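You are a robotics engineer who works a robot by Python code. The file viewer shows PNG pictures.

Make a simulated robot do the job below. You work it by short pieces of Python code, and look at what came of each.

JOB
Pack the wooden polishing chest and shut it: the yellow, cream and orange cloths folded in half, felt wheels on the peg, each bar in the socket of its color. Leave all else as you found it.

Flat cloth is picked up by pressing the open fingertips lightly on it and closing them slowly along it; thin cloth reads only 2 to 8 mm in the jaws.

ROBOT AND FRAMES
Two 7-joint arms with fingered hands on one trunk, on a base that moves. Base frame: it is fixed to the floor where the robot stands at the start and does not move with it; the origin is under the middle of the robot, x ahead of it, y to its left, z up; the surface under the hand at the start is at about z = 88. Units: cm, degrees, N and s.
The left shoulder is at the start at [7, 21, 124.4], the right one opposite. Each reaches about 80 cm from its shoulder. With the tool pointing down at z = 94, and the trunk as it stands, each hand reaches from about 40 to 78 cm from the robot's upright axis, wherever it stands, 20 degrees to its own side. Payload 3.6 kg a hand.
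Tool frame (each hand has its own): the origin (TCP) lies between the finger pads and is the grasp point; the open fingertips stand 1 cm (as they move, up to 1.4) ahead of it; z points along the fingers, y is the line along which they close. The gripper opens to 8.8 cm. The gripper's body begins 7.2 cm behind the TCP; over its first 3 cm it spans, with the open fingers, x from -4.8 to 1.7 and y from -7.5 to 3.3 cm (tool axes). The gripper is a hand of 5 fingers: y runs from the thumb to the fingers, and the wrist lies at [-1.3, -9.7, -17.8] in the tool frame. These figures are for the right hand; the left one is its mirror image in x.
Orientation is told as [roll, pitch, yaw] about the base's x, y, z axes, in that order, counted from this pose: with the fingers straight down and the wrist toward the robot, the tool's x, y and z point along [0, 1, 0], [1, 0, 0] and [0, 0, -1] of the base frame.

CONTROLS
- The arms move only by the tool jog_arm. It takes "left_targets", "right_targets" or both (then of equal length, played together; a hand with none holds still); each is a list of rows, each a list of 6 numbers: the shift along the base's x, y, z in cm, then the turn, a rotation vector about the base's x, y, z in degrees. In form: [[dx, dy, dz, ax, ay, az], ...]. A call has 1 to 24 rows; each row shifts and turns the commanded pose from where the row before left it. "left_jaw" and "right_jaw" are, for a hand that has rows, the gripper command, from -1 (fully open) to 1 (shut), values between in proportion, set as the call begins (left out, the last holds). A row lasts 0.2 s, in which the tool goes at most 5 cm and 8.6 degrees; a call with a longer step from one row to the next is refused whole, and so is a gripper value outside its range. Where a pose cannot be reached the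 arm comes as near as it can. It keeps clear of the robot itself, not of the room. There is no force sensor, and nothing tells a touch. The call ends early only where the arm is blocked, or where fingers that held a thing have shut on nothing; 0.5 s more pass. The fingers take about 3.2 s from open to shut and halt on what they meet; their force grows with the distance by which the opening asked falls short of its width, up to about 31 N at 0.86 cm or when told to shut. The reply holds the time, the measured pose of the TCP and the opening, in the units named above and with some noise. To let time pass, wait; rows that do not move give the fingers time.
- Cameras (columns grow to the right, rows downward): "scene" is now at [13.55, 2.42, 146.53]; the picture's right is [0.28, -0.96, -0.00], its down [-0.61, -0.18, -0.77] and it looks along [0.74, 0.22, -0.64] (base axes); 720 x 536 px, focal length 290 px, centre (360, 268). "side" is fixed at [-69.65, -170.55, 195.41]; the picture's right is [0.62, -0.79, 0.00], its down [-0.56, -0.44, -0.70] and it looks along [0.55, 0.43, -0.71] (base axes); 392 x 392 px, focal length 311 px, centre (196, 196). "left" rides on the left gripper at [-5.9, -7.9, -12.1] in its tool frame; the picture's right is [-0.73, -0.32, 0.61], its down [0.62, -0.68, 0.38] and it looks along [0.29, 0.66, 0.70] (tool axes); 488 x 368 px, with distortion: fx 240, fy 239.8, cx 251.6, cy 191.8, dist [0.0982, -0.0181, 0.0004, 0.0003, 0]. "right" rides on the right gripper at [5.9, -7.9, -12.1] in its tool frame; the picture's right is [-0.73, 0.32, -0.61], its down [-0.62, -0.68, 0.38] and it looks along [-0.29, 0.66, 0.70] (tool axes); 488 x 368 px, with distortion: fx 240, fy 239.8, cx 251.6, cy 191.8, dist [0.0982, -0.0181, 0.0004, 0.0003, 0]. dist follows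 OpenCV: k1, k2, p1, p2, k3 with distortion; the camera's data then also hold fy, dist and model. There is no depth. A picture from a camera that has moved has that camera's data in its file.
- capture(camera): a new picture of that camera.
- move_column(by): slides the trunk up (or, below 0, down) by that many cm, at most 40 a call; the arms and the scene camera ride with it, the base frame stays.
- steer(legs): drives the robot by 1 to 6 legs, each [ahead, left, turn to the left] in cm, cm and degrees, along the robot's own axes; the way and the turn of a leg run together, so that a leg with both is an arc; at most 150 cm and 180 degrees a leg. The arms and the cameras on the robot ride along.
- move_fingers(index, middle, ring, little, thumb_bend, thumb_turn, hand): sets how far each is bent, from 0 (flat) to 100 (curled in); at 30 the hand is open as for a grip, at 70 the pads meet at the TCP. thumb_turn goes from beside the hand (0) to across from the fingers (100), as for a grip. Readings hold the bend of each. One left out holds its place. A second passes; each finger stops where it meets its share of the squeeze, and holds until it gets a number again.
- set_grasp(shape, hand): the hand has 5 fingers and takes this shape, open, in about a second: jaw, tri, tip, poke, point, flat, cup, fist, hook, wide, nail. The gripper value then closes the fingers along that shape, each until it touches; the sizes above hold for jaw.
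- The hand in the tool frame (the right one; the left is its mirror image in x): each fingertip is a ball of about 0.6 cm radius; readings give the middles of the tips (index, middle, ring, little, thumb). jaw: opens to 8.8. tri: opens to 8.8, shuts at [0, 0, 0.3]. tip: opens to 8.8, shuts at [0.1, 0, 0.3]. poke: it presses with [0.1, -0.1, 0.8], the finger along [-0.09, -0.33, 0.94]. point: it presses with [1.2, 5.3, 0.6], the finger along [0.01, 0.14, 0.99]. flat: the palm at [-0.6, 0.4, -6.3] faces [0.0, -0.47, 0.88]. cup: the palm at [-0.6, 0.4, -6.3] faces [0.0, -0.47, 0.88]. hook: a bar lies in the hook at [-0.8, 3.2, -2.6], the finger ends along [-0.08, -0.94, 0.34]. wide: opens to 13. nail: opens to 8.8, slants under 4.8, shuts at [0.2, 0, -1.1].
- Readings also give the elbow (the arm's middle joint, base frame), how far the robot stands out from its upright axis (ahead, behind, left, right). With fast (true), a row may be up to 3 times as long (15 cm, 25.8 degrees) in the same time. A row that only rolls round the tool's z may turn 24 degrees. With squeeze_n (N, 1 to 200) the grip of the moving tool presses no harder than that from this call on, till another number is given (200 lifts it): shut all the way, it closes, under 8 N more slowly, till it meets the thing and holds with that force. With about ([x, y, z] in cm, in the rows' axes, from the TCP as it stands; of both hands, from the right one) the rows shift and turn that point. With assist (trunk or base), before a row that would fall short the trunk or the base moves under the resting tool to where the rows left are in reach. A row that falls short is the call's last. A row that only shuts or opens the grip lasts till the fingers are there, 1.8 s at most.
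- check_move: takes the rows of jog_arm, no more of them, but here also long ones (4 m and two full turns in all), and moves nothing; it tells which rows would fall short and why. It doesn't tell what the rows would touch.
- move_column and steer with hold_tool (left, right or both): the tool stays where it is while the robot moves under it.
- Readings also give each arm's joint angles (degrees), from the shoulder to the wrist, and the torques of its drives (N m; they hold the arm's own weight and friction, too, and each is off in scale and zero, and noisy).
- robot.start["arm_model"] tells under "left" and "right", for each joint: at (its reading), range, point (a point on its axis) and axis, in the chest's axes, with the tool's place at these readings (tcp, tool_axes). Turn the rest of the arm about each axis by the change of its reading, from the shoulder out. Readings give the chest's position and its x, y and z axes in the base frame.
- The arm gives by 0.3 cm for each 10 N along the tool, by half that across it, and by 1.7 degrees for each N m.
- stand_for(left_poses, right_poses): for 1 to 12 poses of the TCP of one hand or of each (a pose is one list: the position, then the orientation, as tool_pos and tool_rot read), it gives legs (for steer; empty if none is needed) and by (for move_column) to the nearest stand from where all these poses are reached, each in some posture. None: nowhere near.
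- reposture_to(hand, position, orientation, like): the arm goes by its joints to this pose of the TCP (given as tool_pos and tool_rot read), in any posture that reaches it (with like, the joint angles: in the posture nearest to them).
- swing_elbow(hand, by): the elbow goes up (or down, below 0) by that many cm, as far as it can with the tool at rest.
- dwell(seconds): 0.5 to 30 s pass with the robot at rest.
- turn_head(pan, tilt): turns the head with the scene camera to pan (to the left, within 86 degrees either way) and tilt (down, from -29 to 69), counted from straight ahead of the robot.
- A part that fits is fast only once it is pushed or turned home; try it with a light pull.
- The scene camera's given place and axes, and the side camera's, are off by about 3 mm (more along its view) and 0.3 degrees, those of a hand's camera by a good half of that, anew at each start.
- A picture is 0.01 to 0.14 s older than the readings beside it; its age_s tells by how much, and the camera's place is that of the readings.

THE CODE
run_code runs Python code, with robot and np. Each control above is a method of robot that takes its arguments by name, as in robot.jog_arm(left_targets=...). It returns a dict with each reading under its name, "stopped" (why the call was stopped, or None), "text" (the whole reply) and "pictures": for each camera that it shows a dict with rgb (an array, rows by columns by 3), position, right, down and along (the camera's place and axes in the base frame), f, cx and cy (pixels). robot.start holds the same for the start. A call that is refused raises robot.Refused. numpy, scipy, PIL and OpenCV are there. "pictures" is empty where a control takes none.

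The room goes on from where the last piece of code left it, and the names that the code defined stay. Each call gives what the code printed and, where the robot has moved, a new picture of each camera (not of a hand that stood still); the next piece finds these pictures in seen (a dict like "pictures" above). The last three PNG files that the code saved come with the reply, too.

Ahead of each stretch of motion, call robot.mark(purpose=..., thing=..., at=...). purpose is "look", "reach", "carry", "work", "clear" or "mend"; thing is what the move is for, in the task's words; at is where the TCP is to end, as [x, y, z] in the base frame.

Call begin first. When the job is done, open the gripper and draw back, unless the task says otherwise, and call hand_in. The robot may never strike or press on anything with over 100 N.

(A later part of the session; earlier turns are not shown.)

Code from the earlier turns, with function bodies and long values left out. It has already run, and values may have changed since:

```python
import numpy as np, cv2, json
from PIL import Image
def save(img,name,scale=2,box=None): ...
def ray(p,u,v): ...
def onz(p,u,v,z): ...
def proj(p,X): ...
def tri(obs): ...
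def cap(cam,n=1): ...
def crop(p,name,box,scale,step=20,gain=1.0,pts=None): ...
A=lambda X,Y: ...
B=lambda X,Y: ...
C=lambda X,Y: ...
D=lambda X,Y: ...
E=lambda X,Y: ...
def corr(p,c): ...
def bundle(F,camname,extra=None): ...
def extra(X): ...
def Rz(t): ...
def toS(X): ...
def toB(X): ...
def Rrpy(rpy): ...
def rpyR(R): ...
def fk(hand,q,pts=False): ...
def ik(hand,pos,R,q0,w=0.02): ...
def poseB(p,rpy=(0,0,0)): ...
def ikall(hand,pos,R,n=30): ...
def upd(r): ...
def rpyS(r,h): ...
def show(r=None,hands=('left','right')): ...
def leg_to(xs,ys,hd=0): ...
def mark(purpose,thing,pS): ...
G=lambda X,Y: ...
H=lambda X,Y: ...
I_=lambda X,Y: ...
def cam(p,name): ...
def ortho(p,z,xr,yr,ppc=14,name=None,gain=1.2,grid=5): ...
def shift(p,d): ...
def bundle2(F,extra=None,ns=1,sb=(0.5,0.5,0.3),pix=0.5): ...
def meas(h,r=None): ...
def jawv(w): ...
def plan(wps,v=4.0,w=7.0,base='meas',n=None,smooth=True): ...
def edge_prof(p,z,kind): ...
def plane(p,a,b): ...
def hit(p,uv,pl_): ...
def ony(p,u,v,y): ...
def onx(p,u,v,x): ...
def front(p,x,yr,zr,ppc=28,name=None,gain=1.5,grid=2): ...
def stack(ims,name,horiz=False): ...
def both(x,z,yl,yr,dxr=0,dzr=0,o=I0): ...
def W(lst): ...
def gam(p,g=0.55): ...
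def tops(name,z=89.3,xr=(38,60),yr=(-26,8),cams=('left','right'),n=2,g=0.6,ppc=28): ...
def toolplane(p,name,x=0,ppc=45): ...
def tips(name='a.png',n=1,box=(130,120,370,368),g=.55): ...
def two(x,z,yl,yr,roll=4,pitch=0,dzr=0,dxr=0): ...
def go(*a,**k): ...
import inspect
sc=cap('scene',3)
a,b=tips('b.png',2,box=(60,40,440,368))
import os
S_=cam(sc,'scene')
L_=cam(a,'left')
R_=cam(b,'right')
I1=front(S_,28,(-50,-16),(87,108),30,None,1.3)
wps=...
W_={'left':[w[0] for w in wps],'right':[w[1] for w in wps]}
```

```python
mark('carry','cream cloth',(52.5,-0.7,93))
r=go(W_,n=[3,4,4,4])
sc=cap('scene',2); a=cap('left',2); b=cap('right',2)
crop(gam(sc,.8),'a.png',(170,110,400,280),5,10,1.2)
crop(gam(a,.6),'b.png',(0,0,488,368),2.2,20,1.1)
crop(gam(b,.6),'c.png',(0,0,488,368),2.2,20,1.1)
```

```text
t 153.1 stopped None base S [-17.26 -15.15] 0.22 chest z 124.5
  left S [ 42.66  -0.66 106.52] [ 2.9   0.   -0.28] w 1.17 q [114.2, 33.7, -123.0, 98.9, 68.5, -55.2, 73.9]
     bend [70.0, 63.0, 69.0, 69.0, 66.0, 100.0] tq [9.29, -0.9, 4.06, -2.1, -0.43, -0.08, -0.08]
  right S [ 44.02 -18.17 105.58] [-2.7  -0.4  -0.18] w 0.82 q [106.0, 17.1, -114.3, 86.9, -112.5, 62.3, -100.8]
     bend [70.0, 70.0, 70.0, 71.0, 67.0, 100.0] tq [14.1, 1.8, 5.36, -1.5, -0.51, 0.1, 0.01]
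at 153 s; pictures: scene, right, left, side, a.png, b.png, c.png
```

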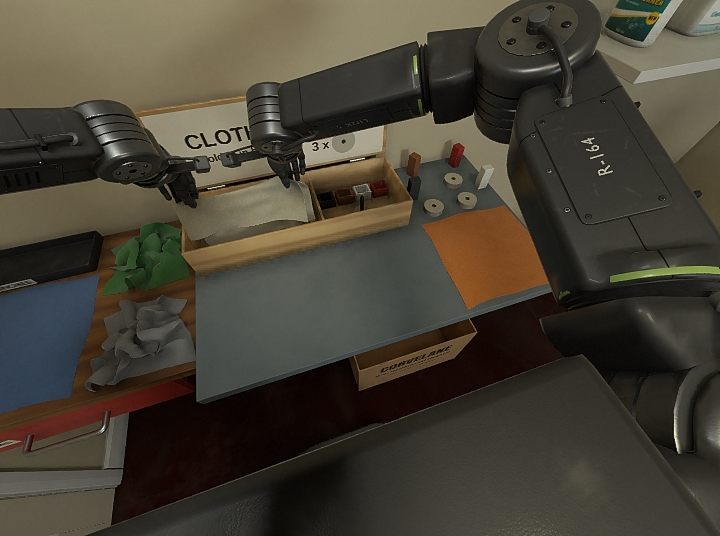

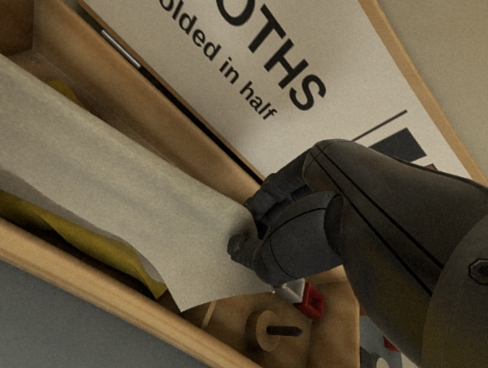

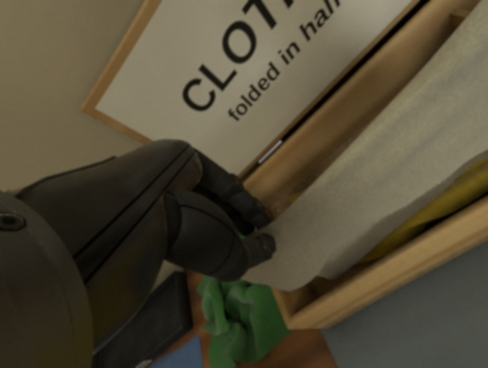

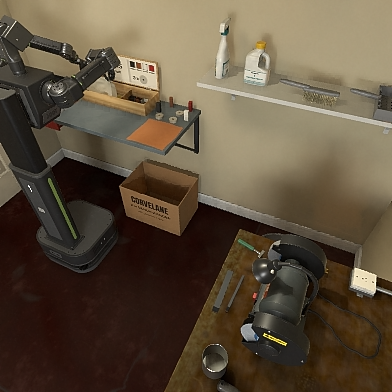

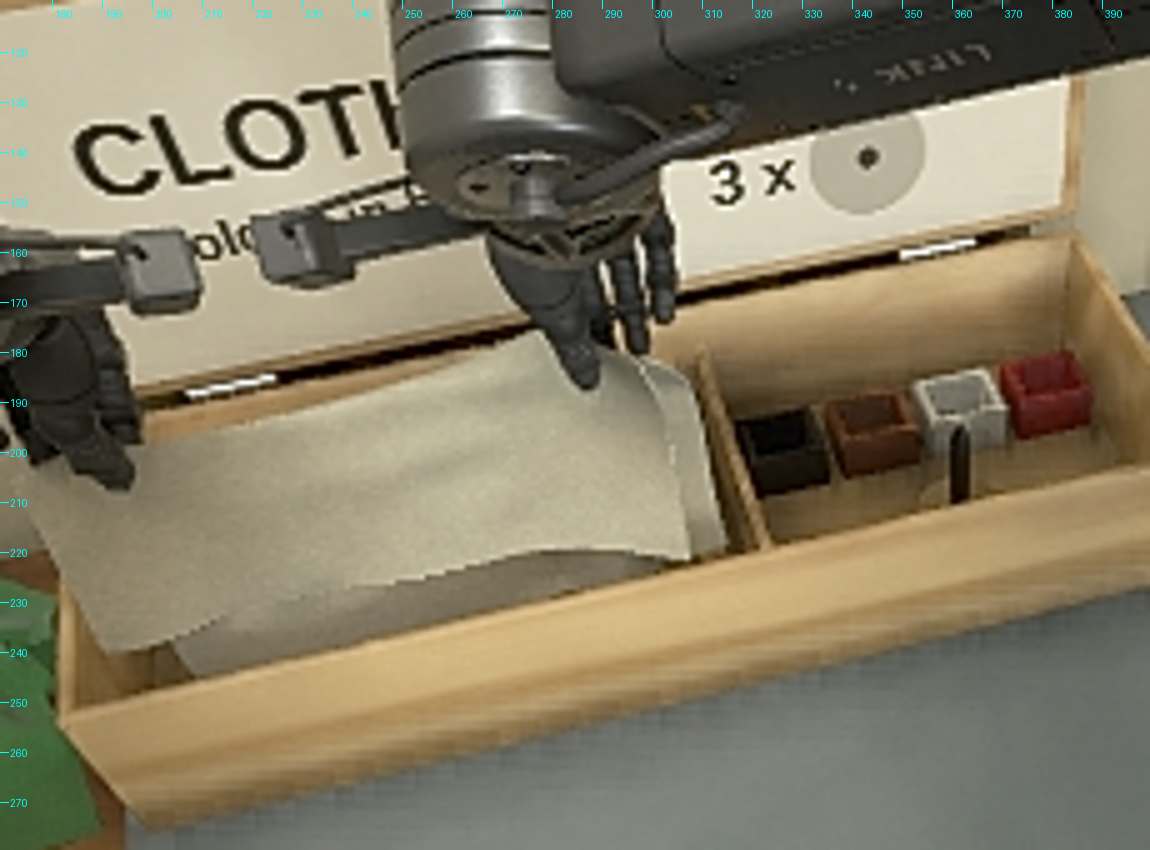

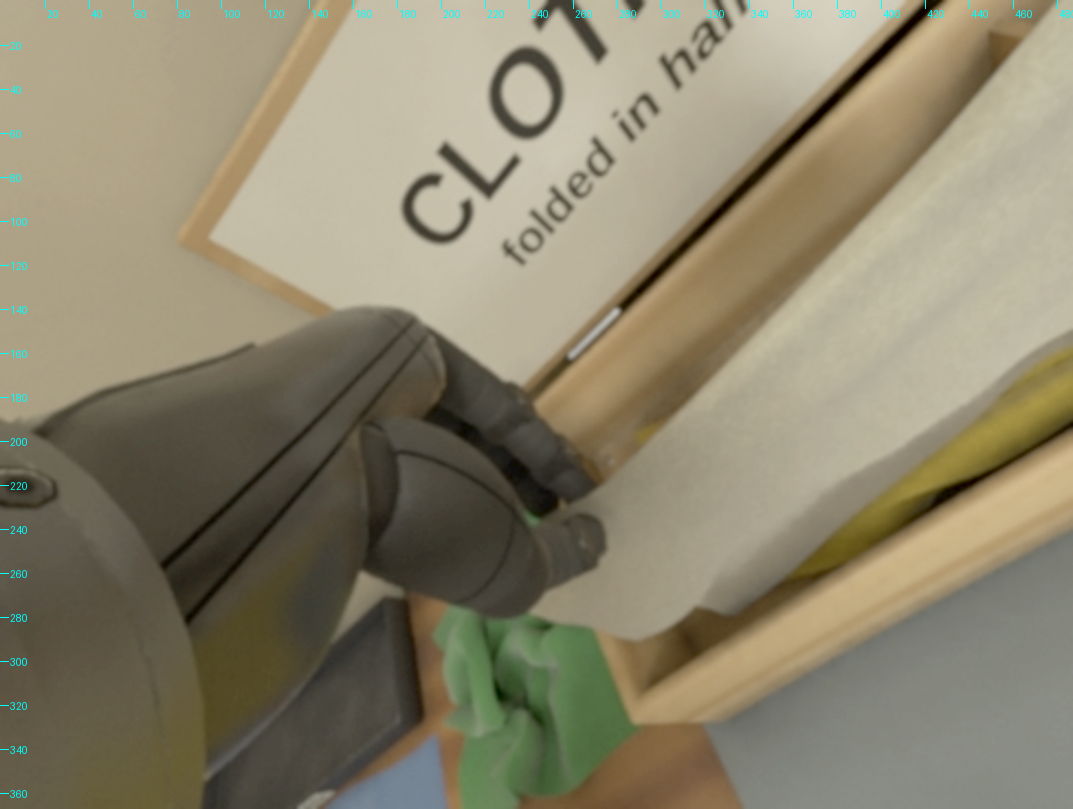

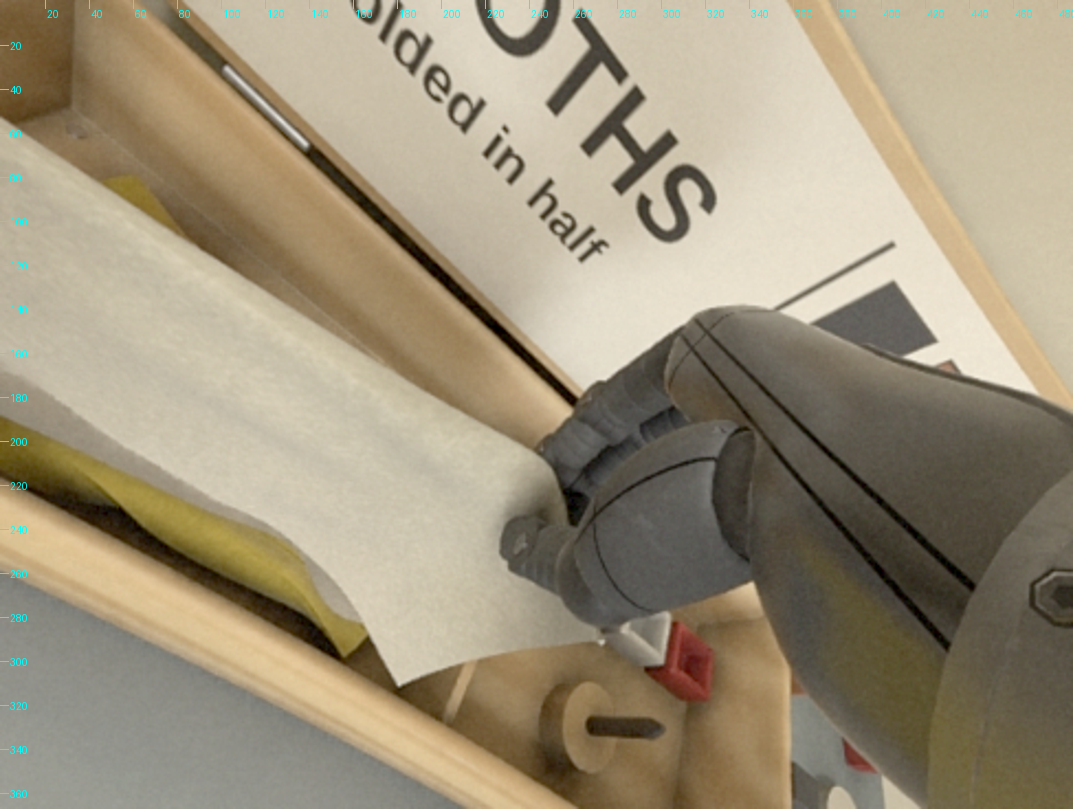

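```python
S_=cam(sc,'scene');L_=cam(a,'left');R_=cam(b,'right')
for nm,obs in [('NL',[(S_,190,239.5),(L_,290,290)]),('NR',[(S_,307.5,221),(R_,181,311)])]:
    X,e=tri(obs); print(nm,toS(X).round(2),e)
# epipolar matching of edges between hand cameras
def edge3d(A_,pa,B_,pb):
    out=[]
    pb=np.array(pb,float); tt=np.linspace(0,len(pb)-1,300); q=np.stack([np.interp(tt,np.arange(len(pb)),pb[:,i]) for i in range(2)],1)
    for u,v in pa:
        best=None
        for uu,vv in q:
            X,e=tri([(A_,u,v),(B_,uu,vv)]); s=np.abs(e[0]).sum()+np.abs(e[1]).sum()
            if best is None or s<best[0]: best=(s,toS(X).round(1),(round(uu),round(vv)))
        out.append(best)
    return out
near_sc=[(190,239.5),(200,238.5),(215,233),(240,226.5),(260,223.5),(280,219),(295,219.5),(307.5,221)]
for o in edge3d(R_,[(0,167),(40,192),(80,221),(120,242),(150,258),(168,288)],S_,near_sc): print('near',o)
crop(gam(a,.55),'a.png',(260,130,488,330),5,10,1.2)
crop(gam(b,.55),'b.png',(0,140,228,340),5,10,1.2)
tops('c.png',z=91.5,xr=(38,50),yr=(-26,8),n=2,g=.55,ppc=32);
```

```text
NL [42.22  3.66 97.86] [array([0.7, 0.1]), array([-1.3,  0.5])]
NR [ 40.91 -20.38  96.84] [array([-0.3,  0.3]), array([ 1.2, -0. ])]
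near (np.float64(0.0), array([42.4, -5.4, 98.2]), (235, 228))
near (np.float64(0.4), array([42.4, -7.6, 98.1]), (246, 226))
near (np.float64(0.6000000000000001), array([ 42.1, -10.4,  98.1]), (259, 224))
near (np.float64(0.5), array([ 42.4, -13.2,  97.8]), (273, 221))
near (np.float64(0.1), array([ 42.8, -15.8,  97.1]), (285, 219))
near (np.float64(0.1), array([ 41.6, -18.2,  97.3]), (297, 220))
at 153 s; pictures: a.png, b.png, c.png
```

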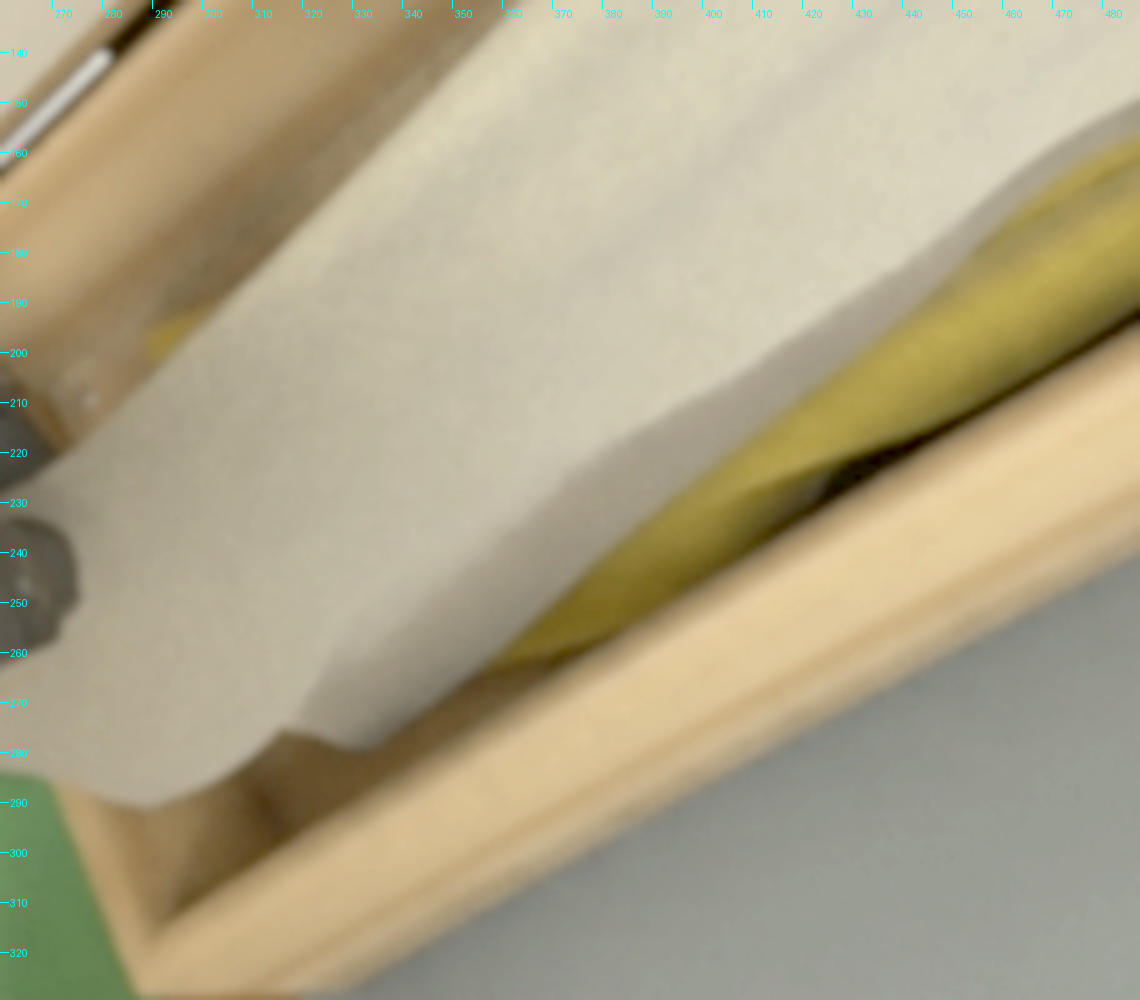

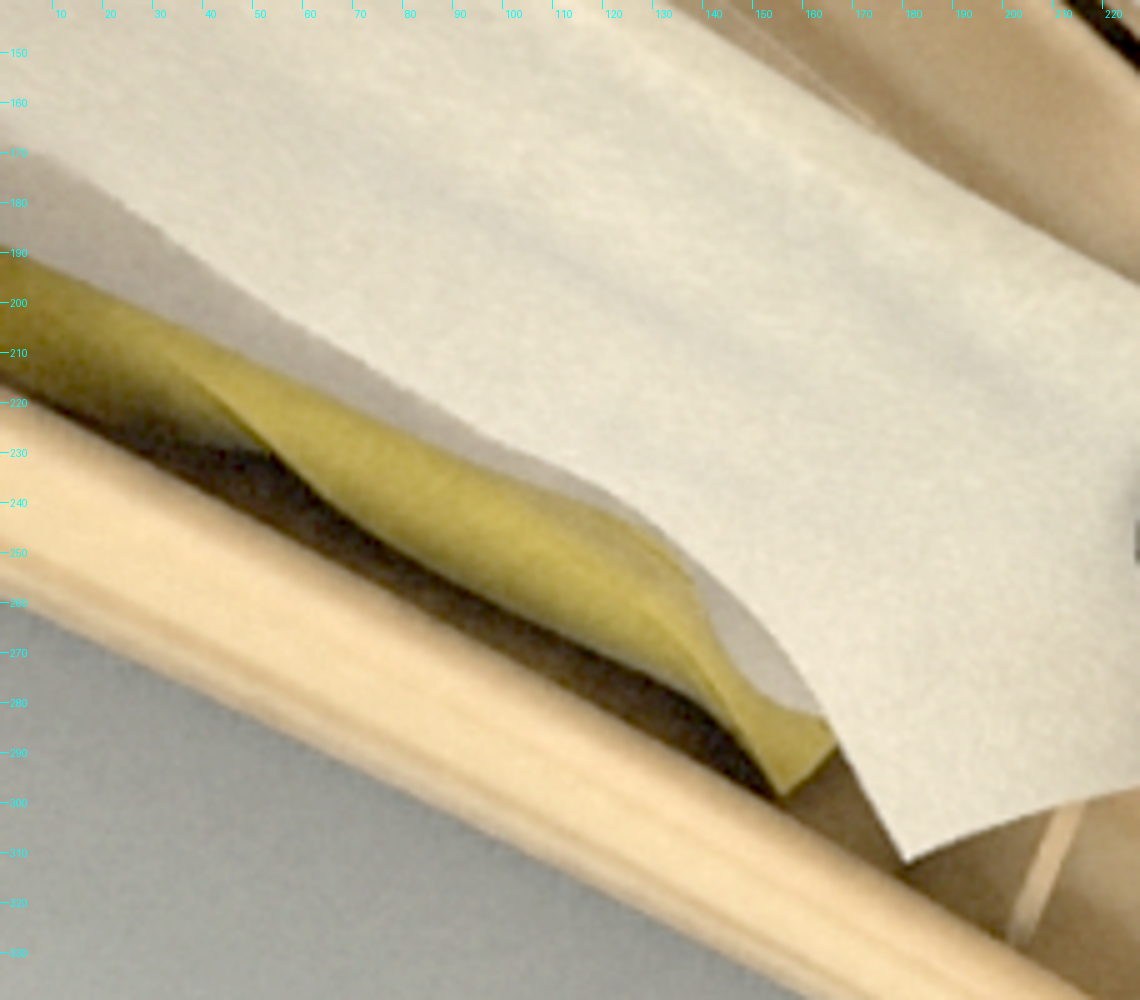

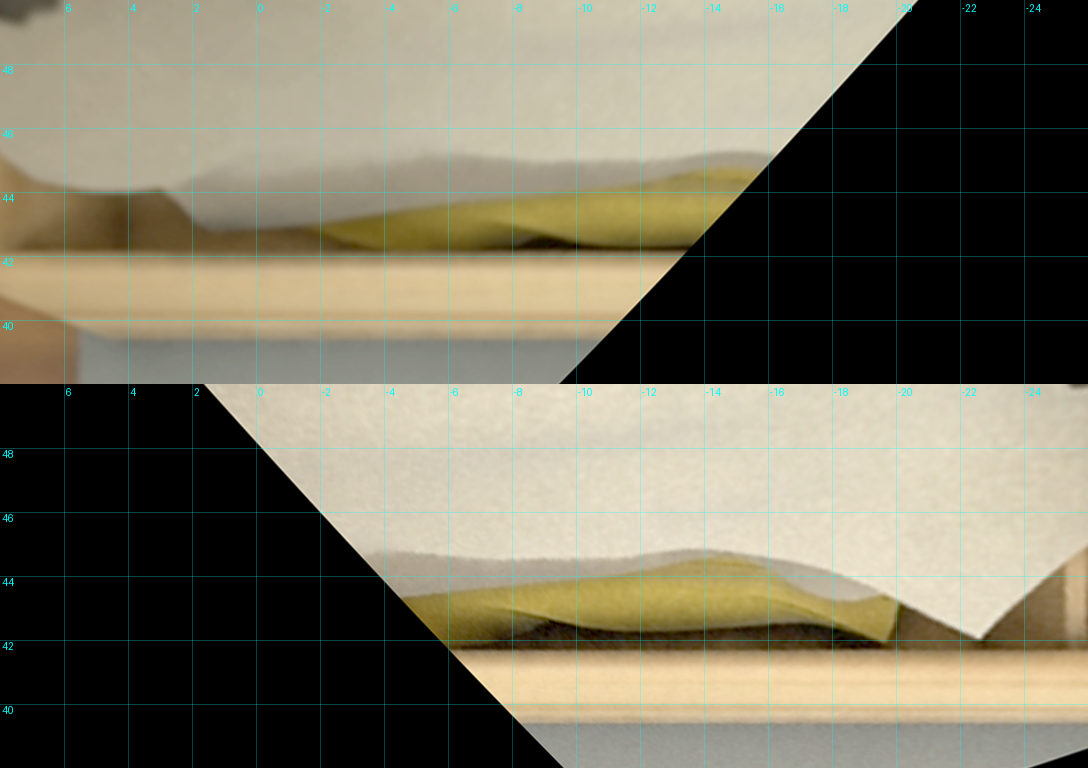

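```python
mark('work','fold cream cloth into chest',(43.5,-0.7,100))
wps=[two(43.6,105.1,-0.7,-18.2,3,0,dxr=1.0,dzr=-.6),two(47.2,103.2,-0.7,-18.2,3,0,dxr=1.0,dzr=-.5)]
r=go({'left':[w[0] for w in wps],'right':[w[1] for w in wps]},n=[2,3])
def look3():
    global sc,a,b,S_,L_,R_
    sc=cap('scene',2); a=cap('left',2); b=cap('right',2)
    S_=cam(sc,'scene');L_=cam(a,'left');R_=cam(b,'right')
    crop(gam(sc,.8),'a.png',(170,130,400,280),5,10,1.2)
    crop(gam(a,.55),'b.png',(220,100,488,368),2.8,20,1.2);A_=Image.open('b.png').copy()
    crop(gam(b,.55),'b.png',(0,100,268,368),2.8,20,1.2);B_=Image.open('b.png').copy()
    stack([A_,B_],'b.png',True)
look3()
tops('c.png',z=91.0,xr=(38,52),yr=(-26,8),n=2,g=.55,ppc=32);
```

```text
t 154.9 stopped None base S [-17.26 -15.15] 0.22 chest z 124.5
  left S [ 47.2   -0.72 103.22] [2.8  0.1  0.22] w 1.17 q [106.8, 28.4, -122.0, 85.1, 69.4, -50.8, 68.6]
     bend [70.0, 63.0, 69.0, 69.0, 66.0, 100.0] tq [10.6, -0.17, 3.88, -2.33, -0.47, 0.05, -0.08]
  right S [ 48.12 -18.23 102.69] [-3.2   0.3  -0.18] w 0.82 q [100.4, 12.3, -114.6, 72.7, -110.9, 57.9, -108.8]
     bend [70.0, 70.0, 70.0, 71.0, 67.0, 100.0] tq [14.7, 0.74, 5.31, -2.04, -0.34, 0.04, -0.06]
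at 156 s; pictures: scene, right, left, side, a.png, b.png, c.png
```

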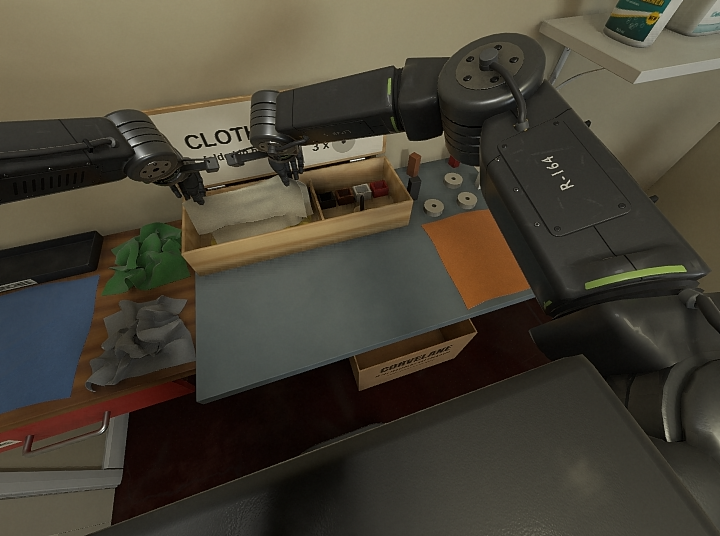

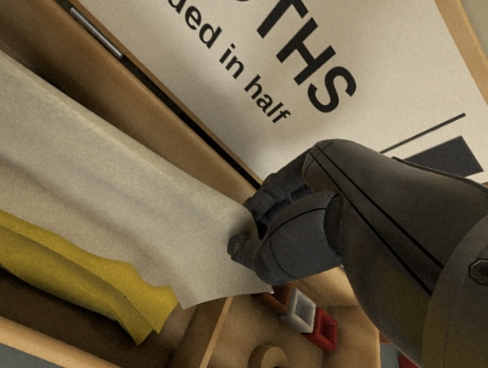

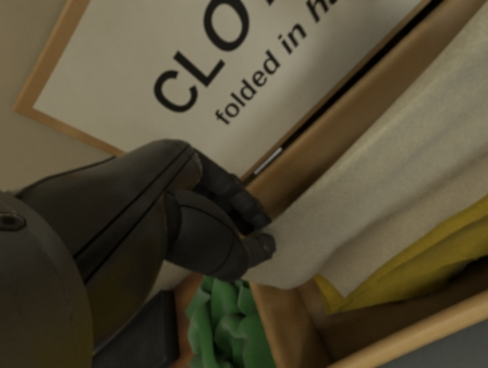

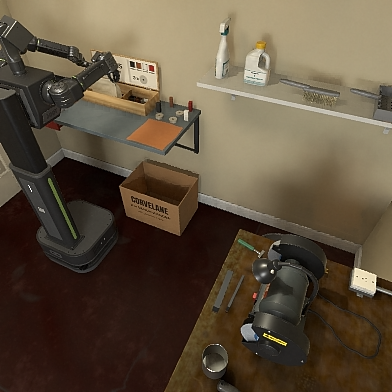

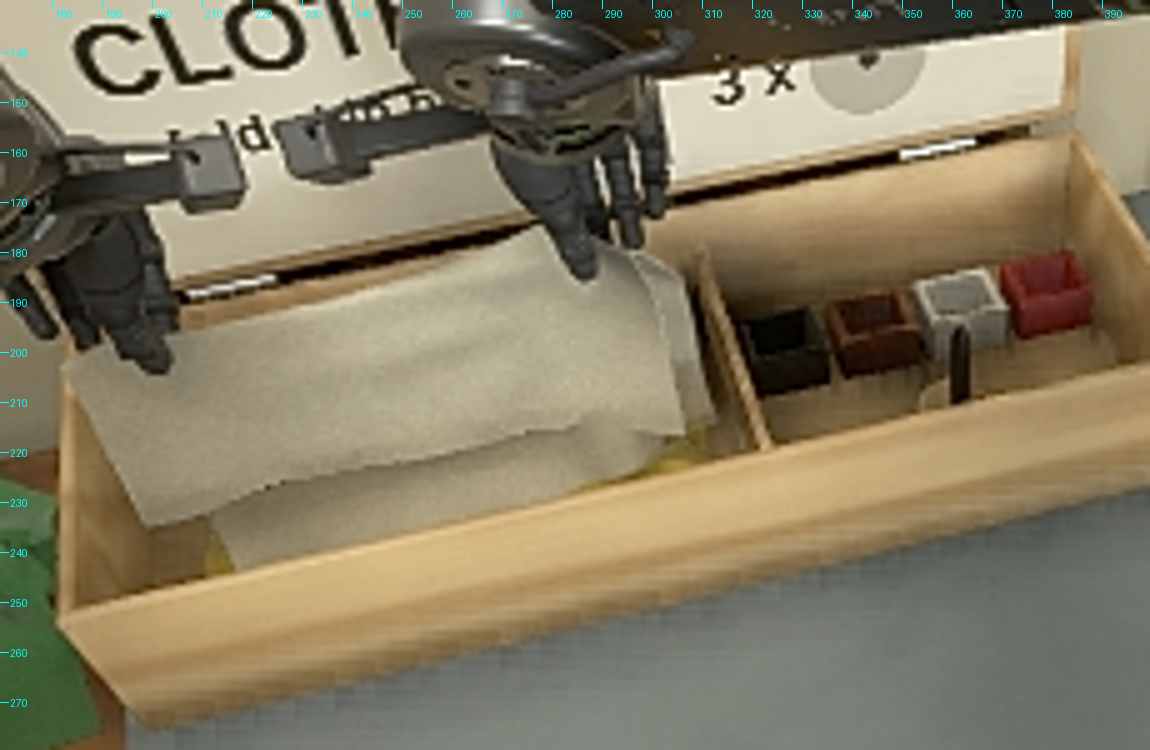

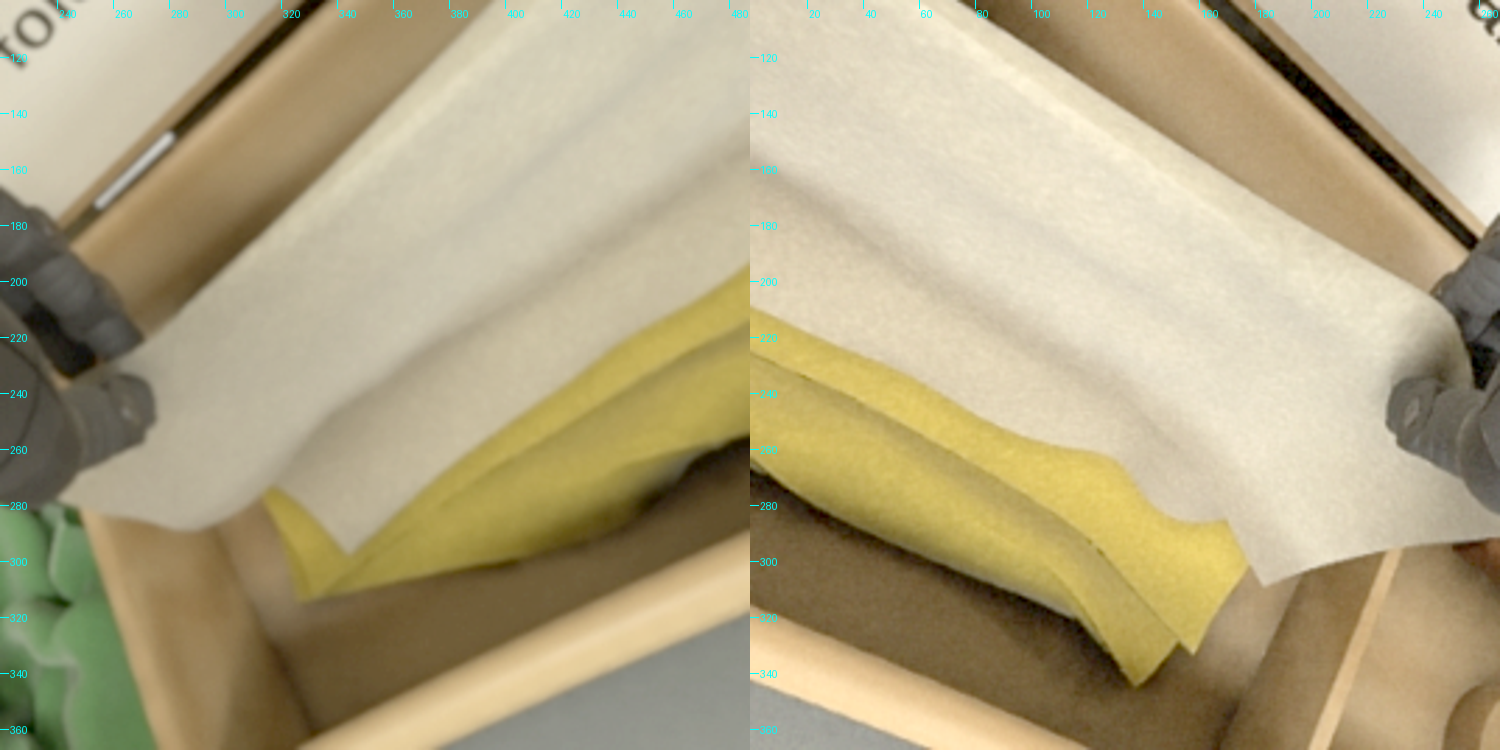

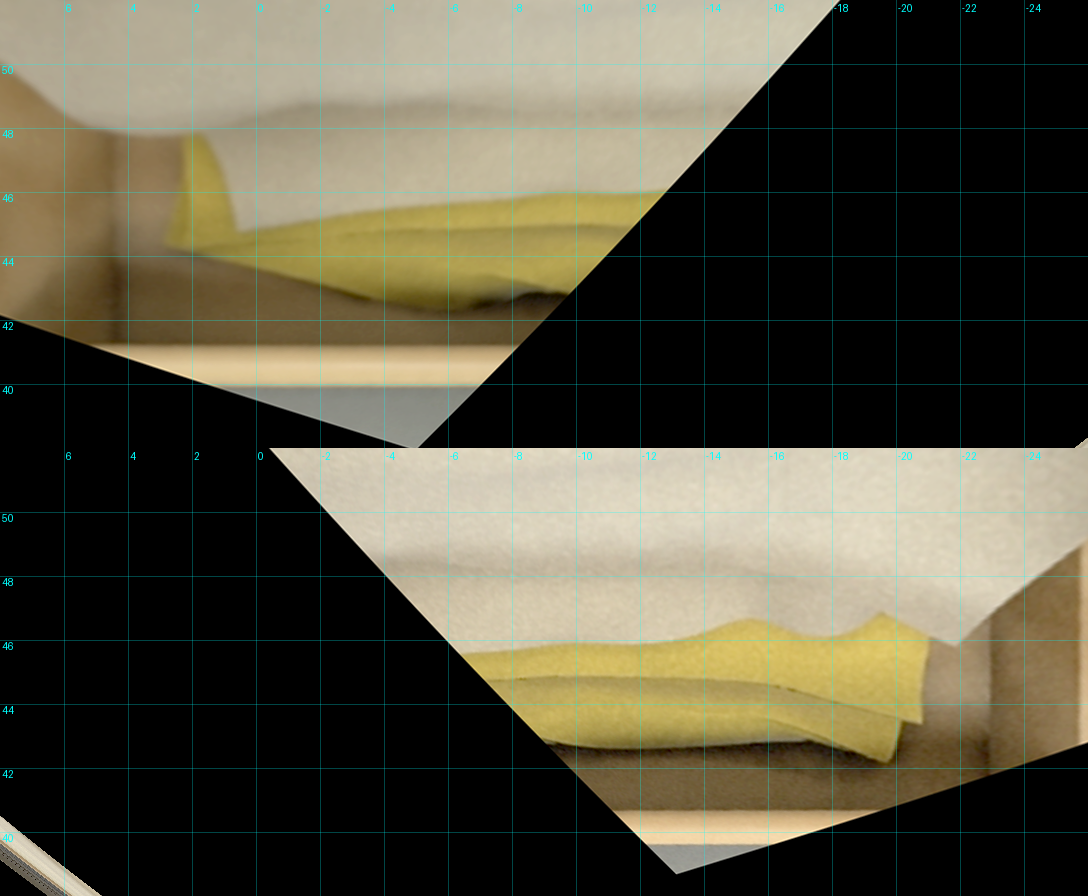

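```python
for x in (46,47,48,49,50): print(x,onx(S_,312.5,213,x) if False else '',end='')
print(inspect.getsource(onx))
o,d=ray(S_,312.5,213); o=toS(o); d=toS(d)
for z in (90,91,92,93): print(z,(o+d*(z-o[2])/d[2]).round(2))
crop(gam(cap('scene',6),.8),'a.png',(265,170,335,235),15,5,1.2)
crop(gam(cap('right',4),.55),'b.png',(110,220,260,345),7,10,1.2)
```

```text
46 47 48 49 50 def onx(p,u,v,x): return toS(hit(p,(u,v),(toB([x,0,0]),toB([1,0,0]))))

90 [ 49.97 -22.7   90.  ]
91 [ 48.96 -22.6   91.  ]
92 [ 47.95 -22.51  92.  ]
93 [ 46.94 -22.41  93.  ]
at 156 s; pictures: a.png, b.png
```

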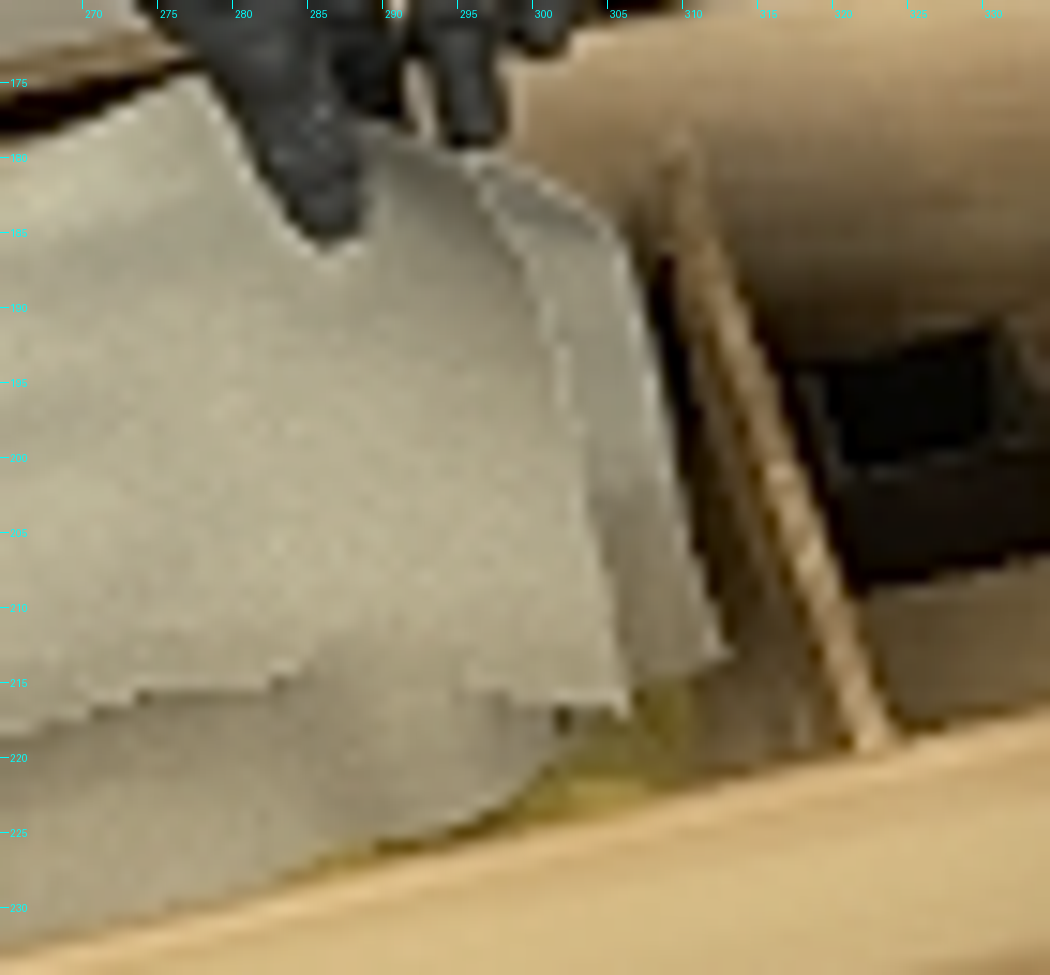

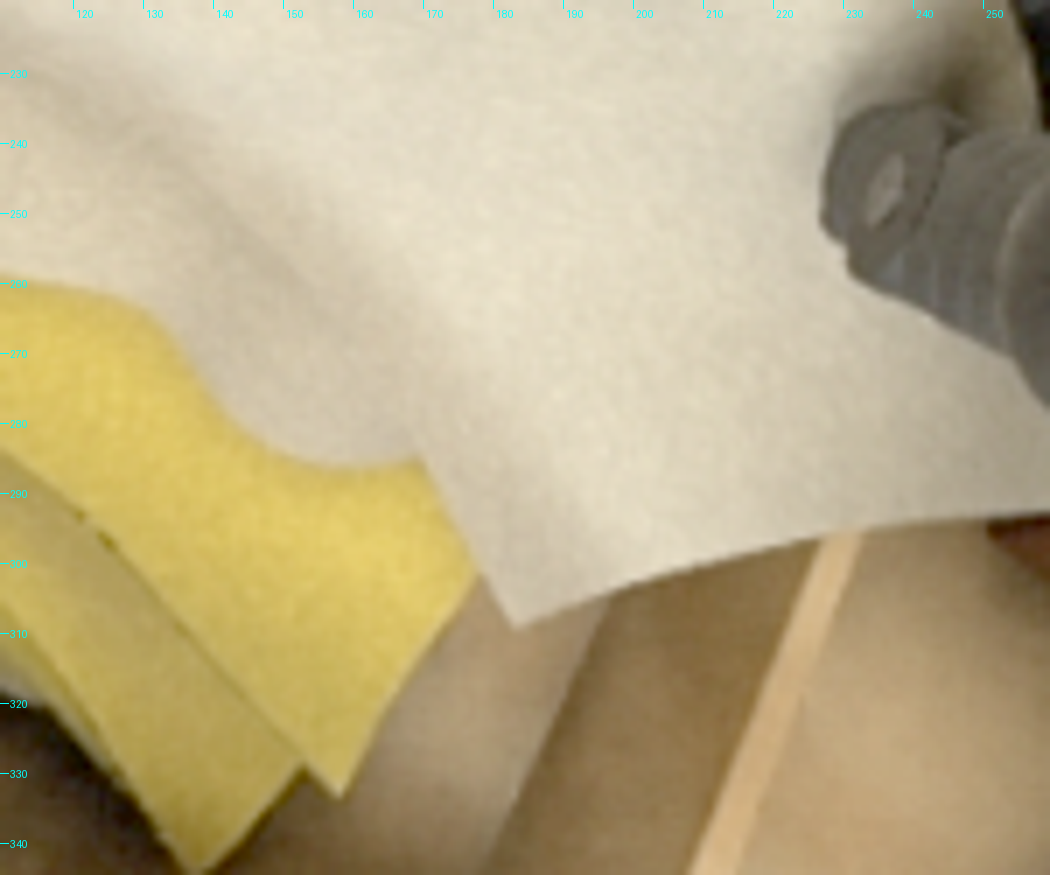

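```python
wps=[(([46.8,-0.9,101.0],(3,0,0)),([49.6,-18.4,100.4],(-3,0,0)))]
r=go({'left':[w[0] for w in wps],'right':[w[1] for w in wps]},n=[3])
look3()
tops('c.png',z=91.0,xr=(38,52),yr=(-26,8),n=2,g=.55,ppc=32);
```

```text
t 157.4 stopped None base S [-17.26 -15.15] 0.22 chest z 124.49
  left S [ 46.8   -0.95 100.99] [ 3.3  -0.1  -0.38] w 1.17 q [105.6, 27.6, -124.3, 85.9, 66.4, -49.0, 71.9]
     bend [70.0, 63.0, 69.0, 69.0, 66.0, 100.0] tq [10.01, -0.1, 3.73, -1.94, -0.48, -0.16, -0.09]
  right S [ 49.67 -18.39 100.41] [-2.9  -0.2   0.32] w 0.82 q [97.1, 10.7, -115.1, 67.3, -111.8, 54.6, -110.9]
     bend [70.0, 70.0, 70.0, 71.0, 67.0, 100.0] tq [14.42, 0.97, 4.56, -2.11, -0.55, 0.03, 0.02]
at 158 s; pictures: scene, right, left, side, a.png, b.png, c.png
```

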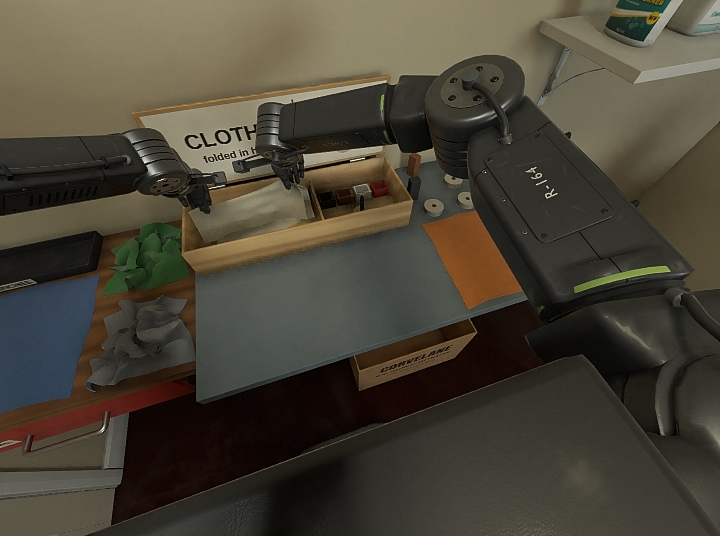

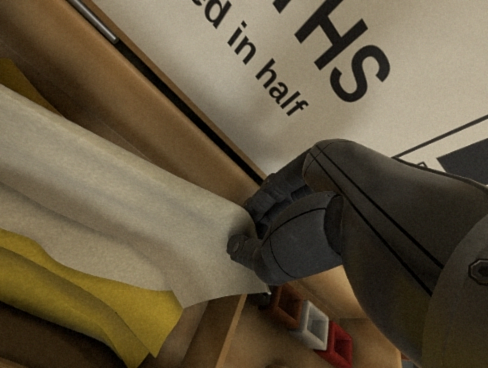

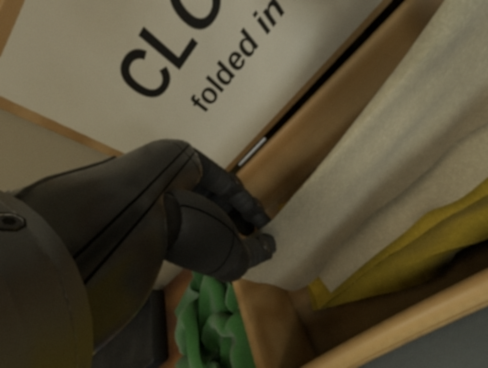

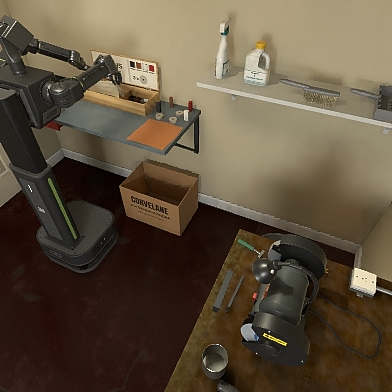

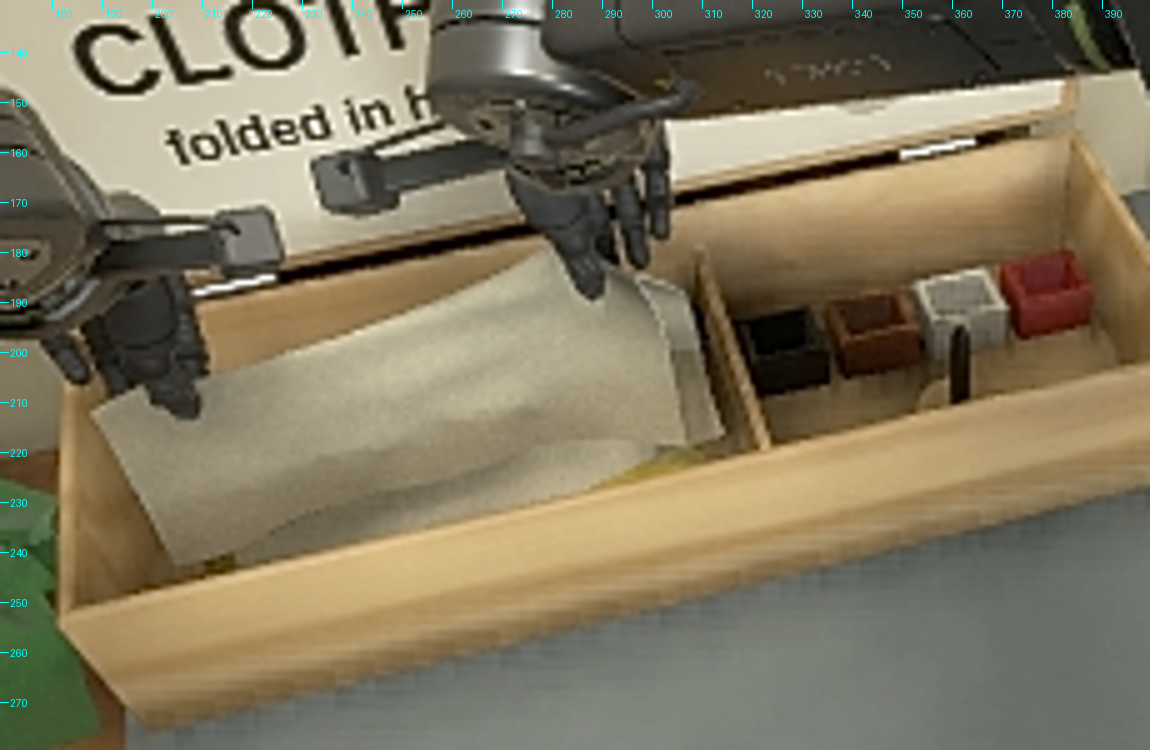

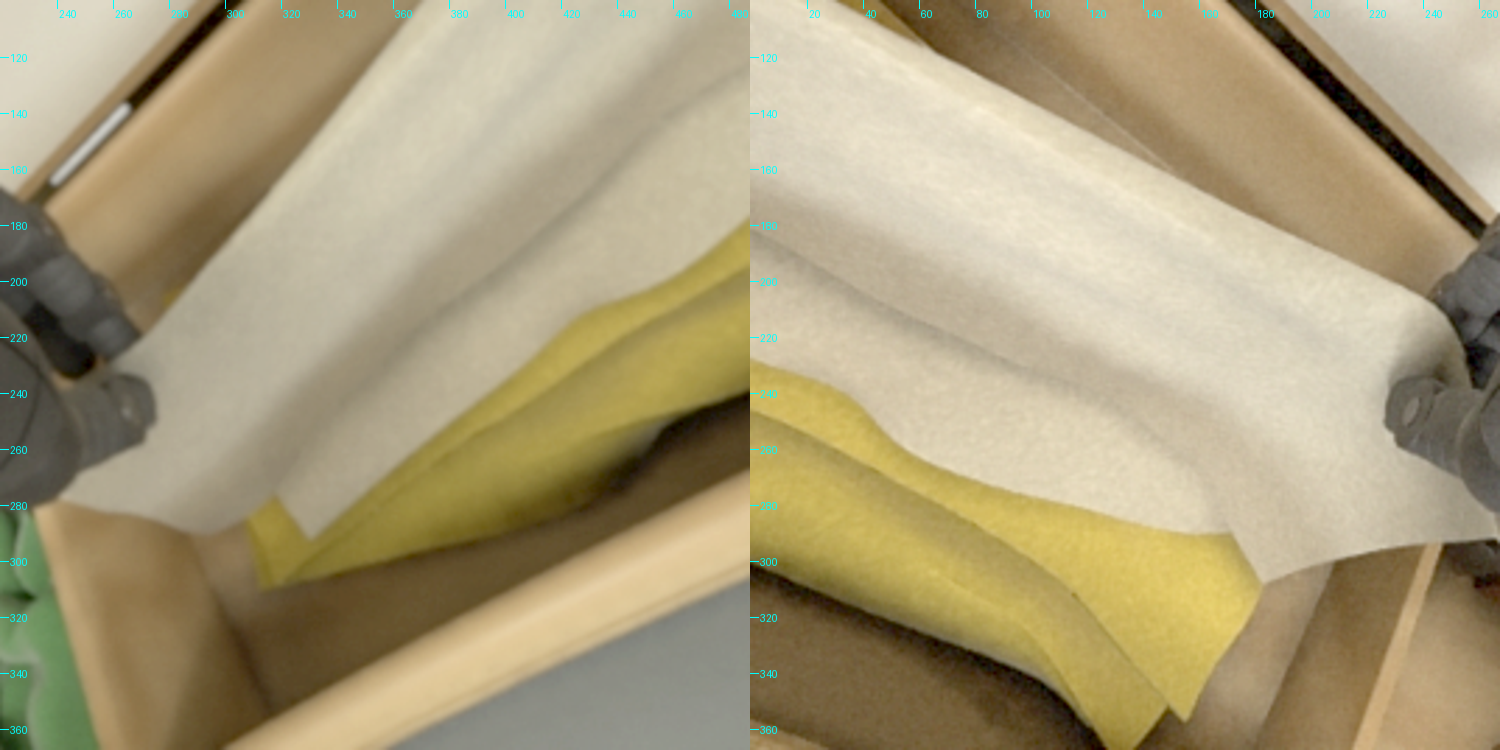

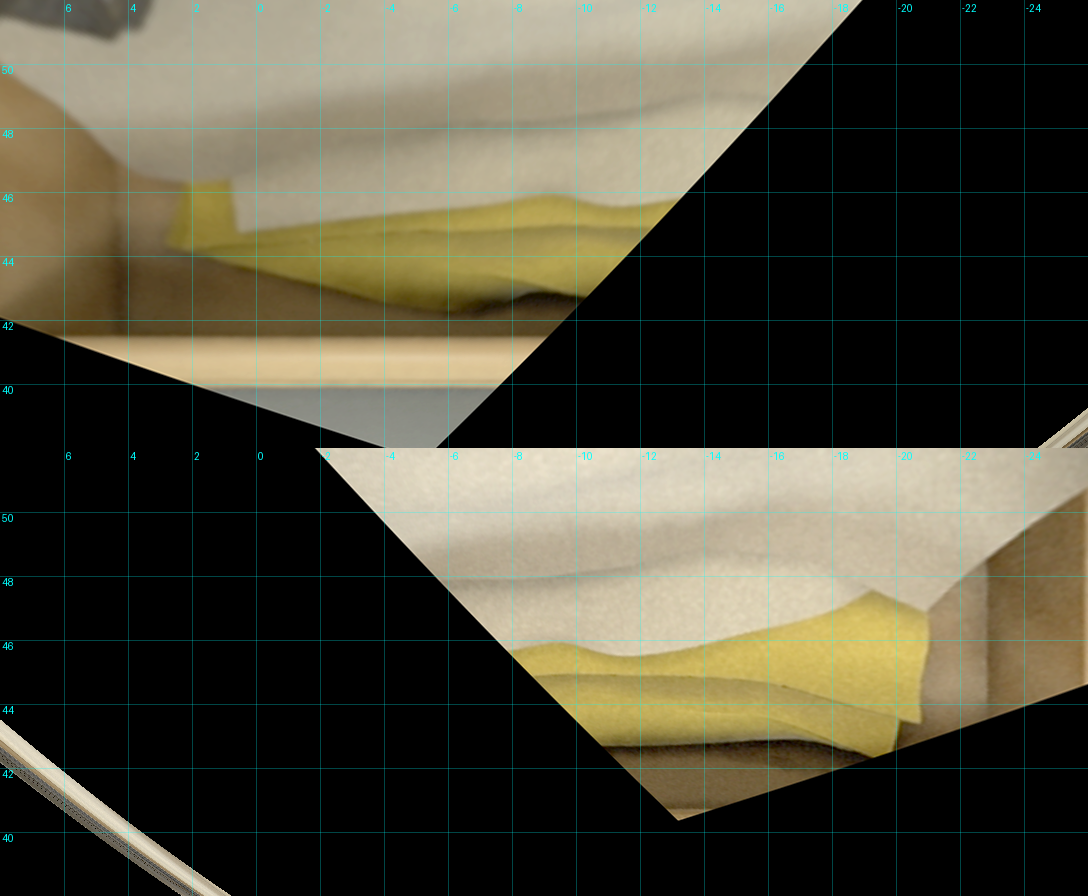

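```python
wps=[(([45.0,-1.1,100.2],(3,0,0)),([47.6,-18.5,99.9],(-3,0,0))),
     (([45.2,-1.2,99.1],(3,0,0)),([47.8,-18.6,98.8],(-3,0,0))),
     (([48.8,-1.2,97.4],(3,0,0)),([51.0,-18.6,97.2],(-3,0,0)))]
r=go({'left':[w[0] for w in wps],'right':[w[1] for w in wps]},n=[2,2,3])
look3()
tops('c.png',z=90.7,xr=(38,54),yr=(-26,8),n=2,g=.55,ppc=32);
```

```text
t 159.6 stopped None base S [-17.26 -15.15] 0.22 chest z 124.41
  left S [48.85 -1.18 97.38] [2.8  0.2  0.12] w 1.17 q [100.4, 23.7, -125.2, 77.3, 66.9, -44.8, 70.6]
     bend [70.0, 63.0, 69.0, 69.0, 66.0, 100.0] tq [11.22, 0.5, 4.01, -1.68, -0.41, -0.02, -0.02]
  right S [ 51.03 -18.6   97.14] [-3.    0.1  -0.18] w 0.82 q [92.6, 8.0, -115.7, 59.8, -112.1, 51.6, -113.1]
     bend [70.0, 70.0, 70.0, 71.0, 67.0, 100.0] tq [15.51, 1.36, 4.41, -1.4, -0.44, -0.11, 0.01]
at 160 s; pictures: scene, right, left, side, a.png, b.png, c.png
```

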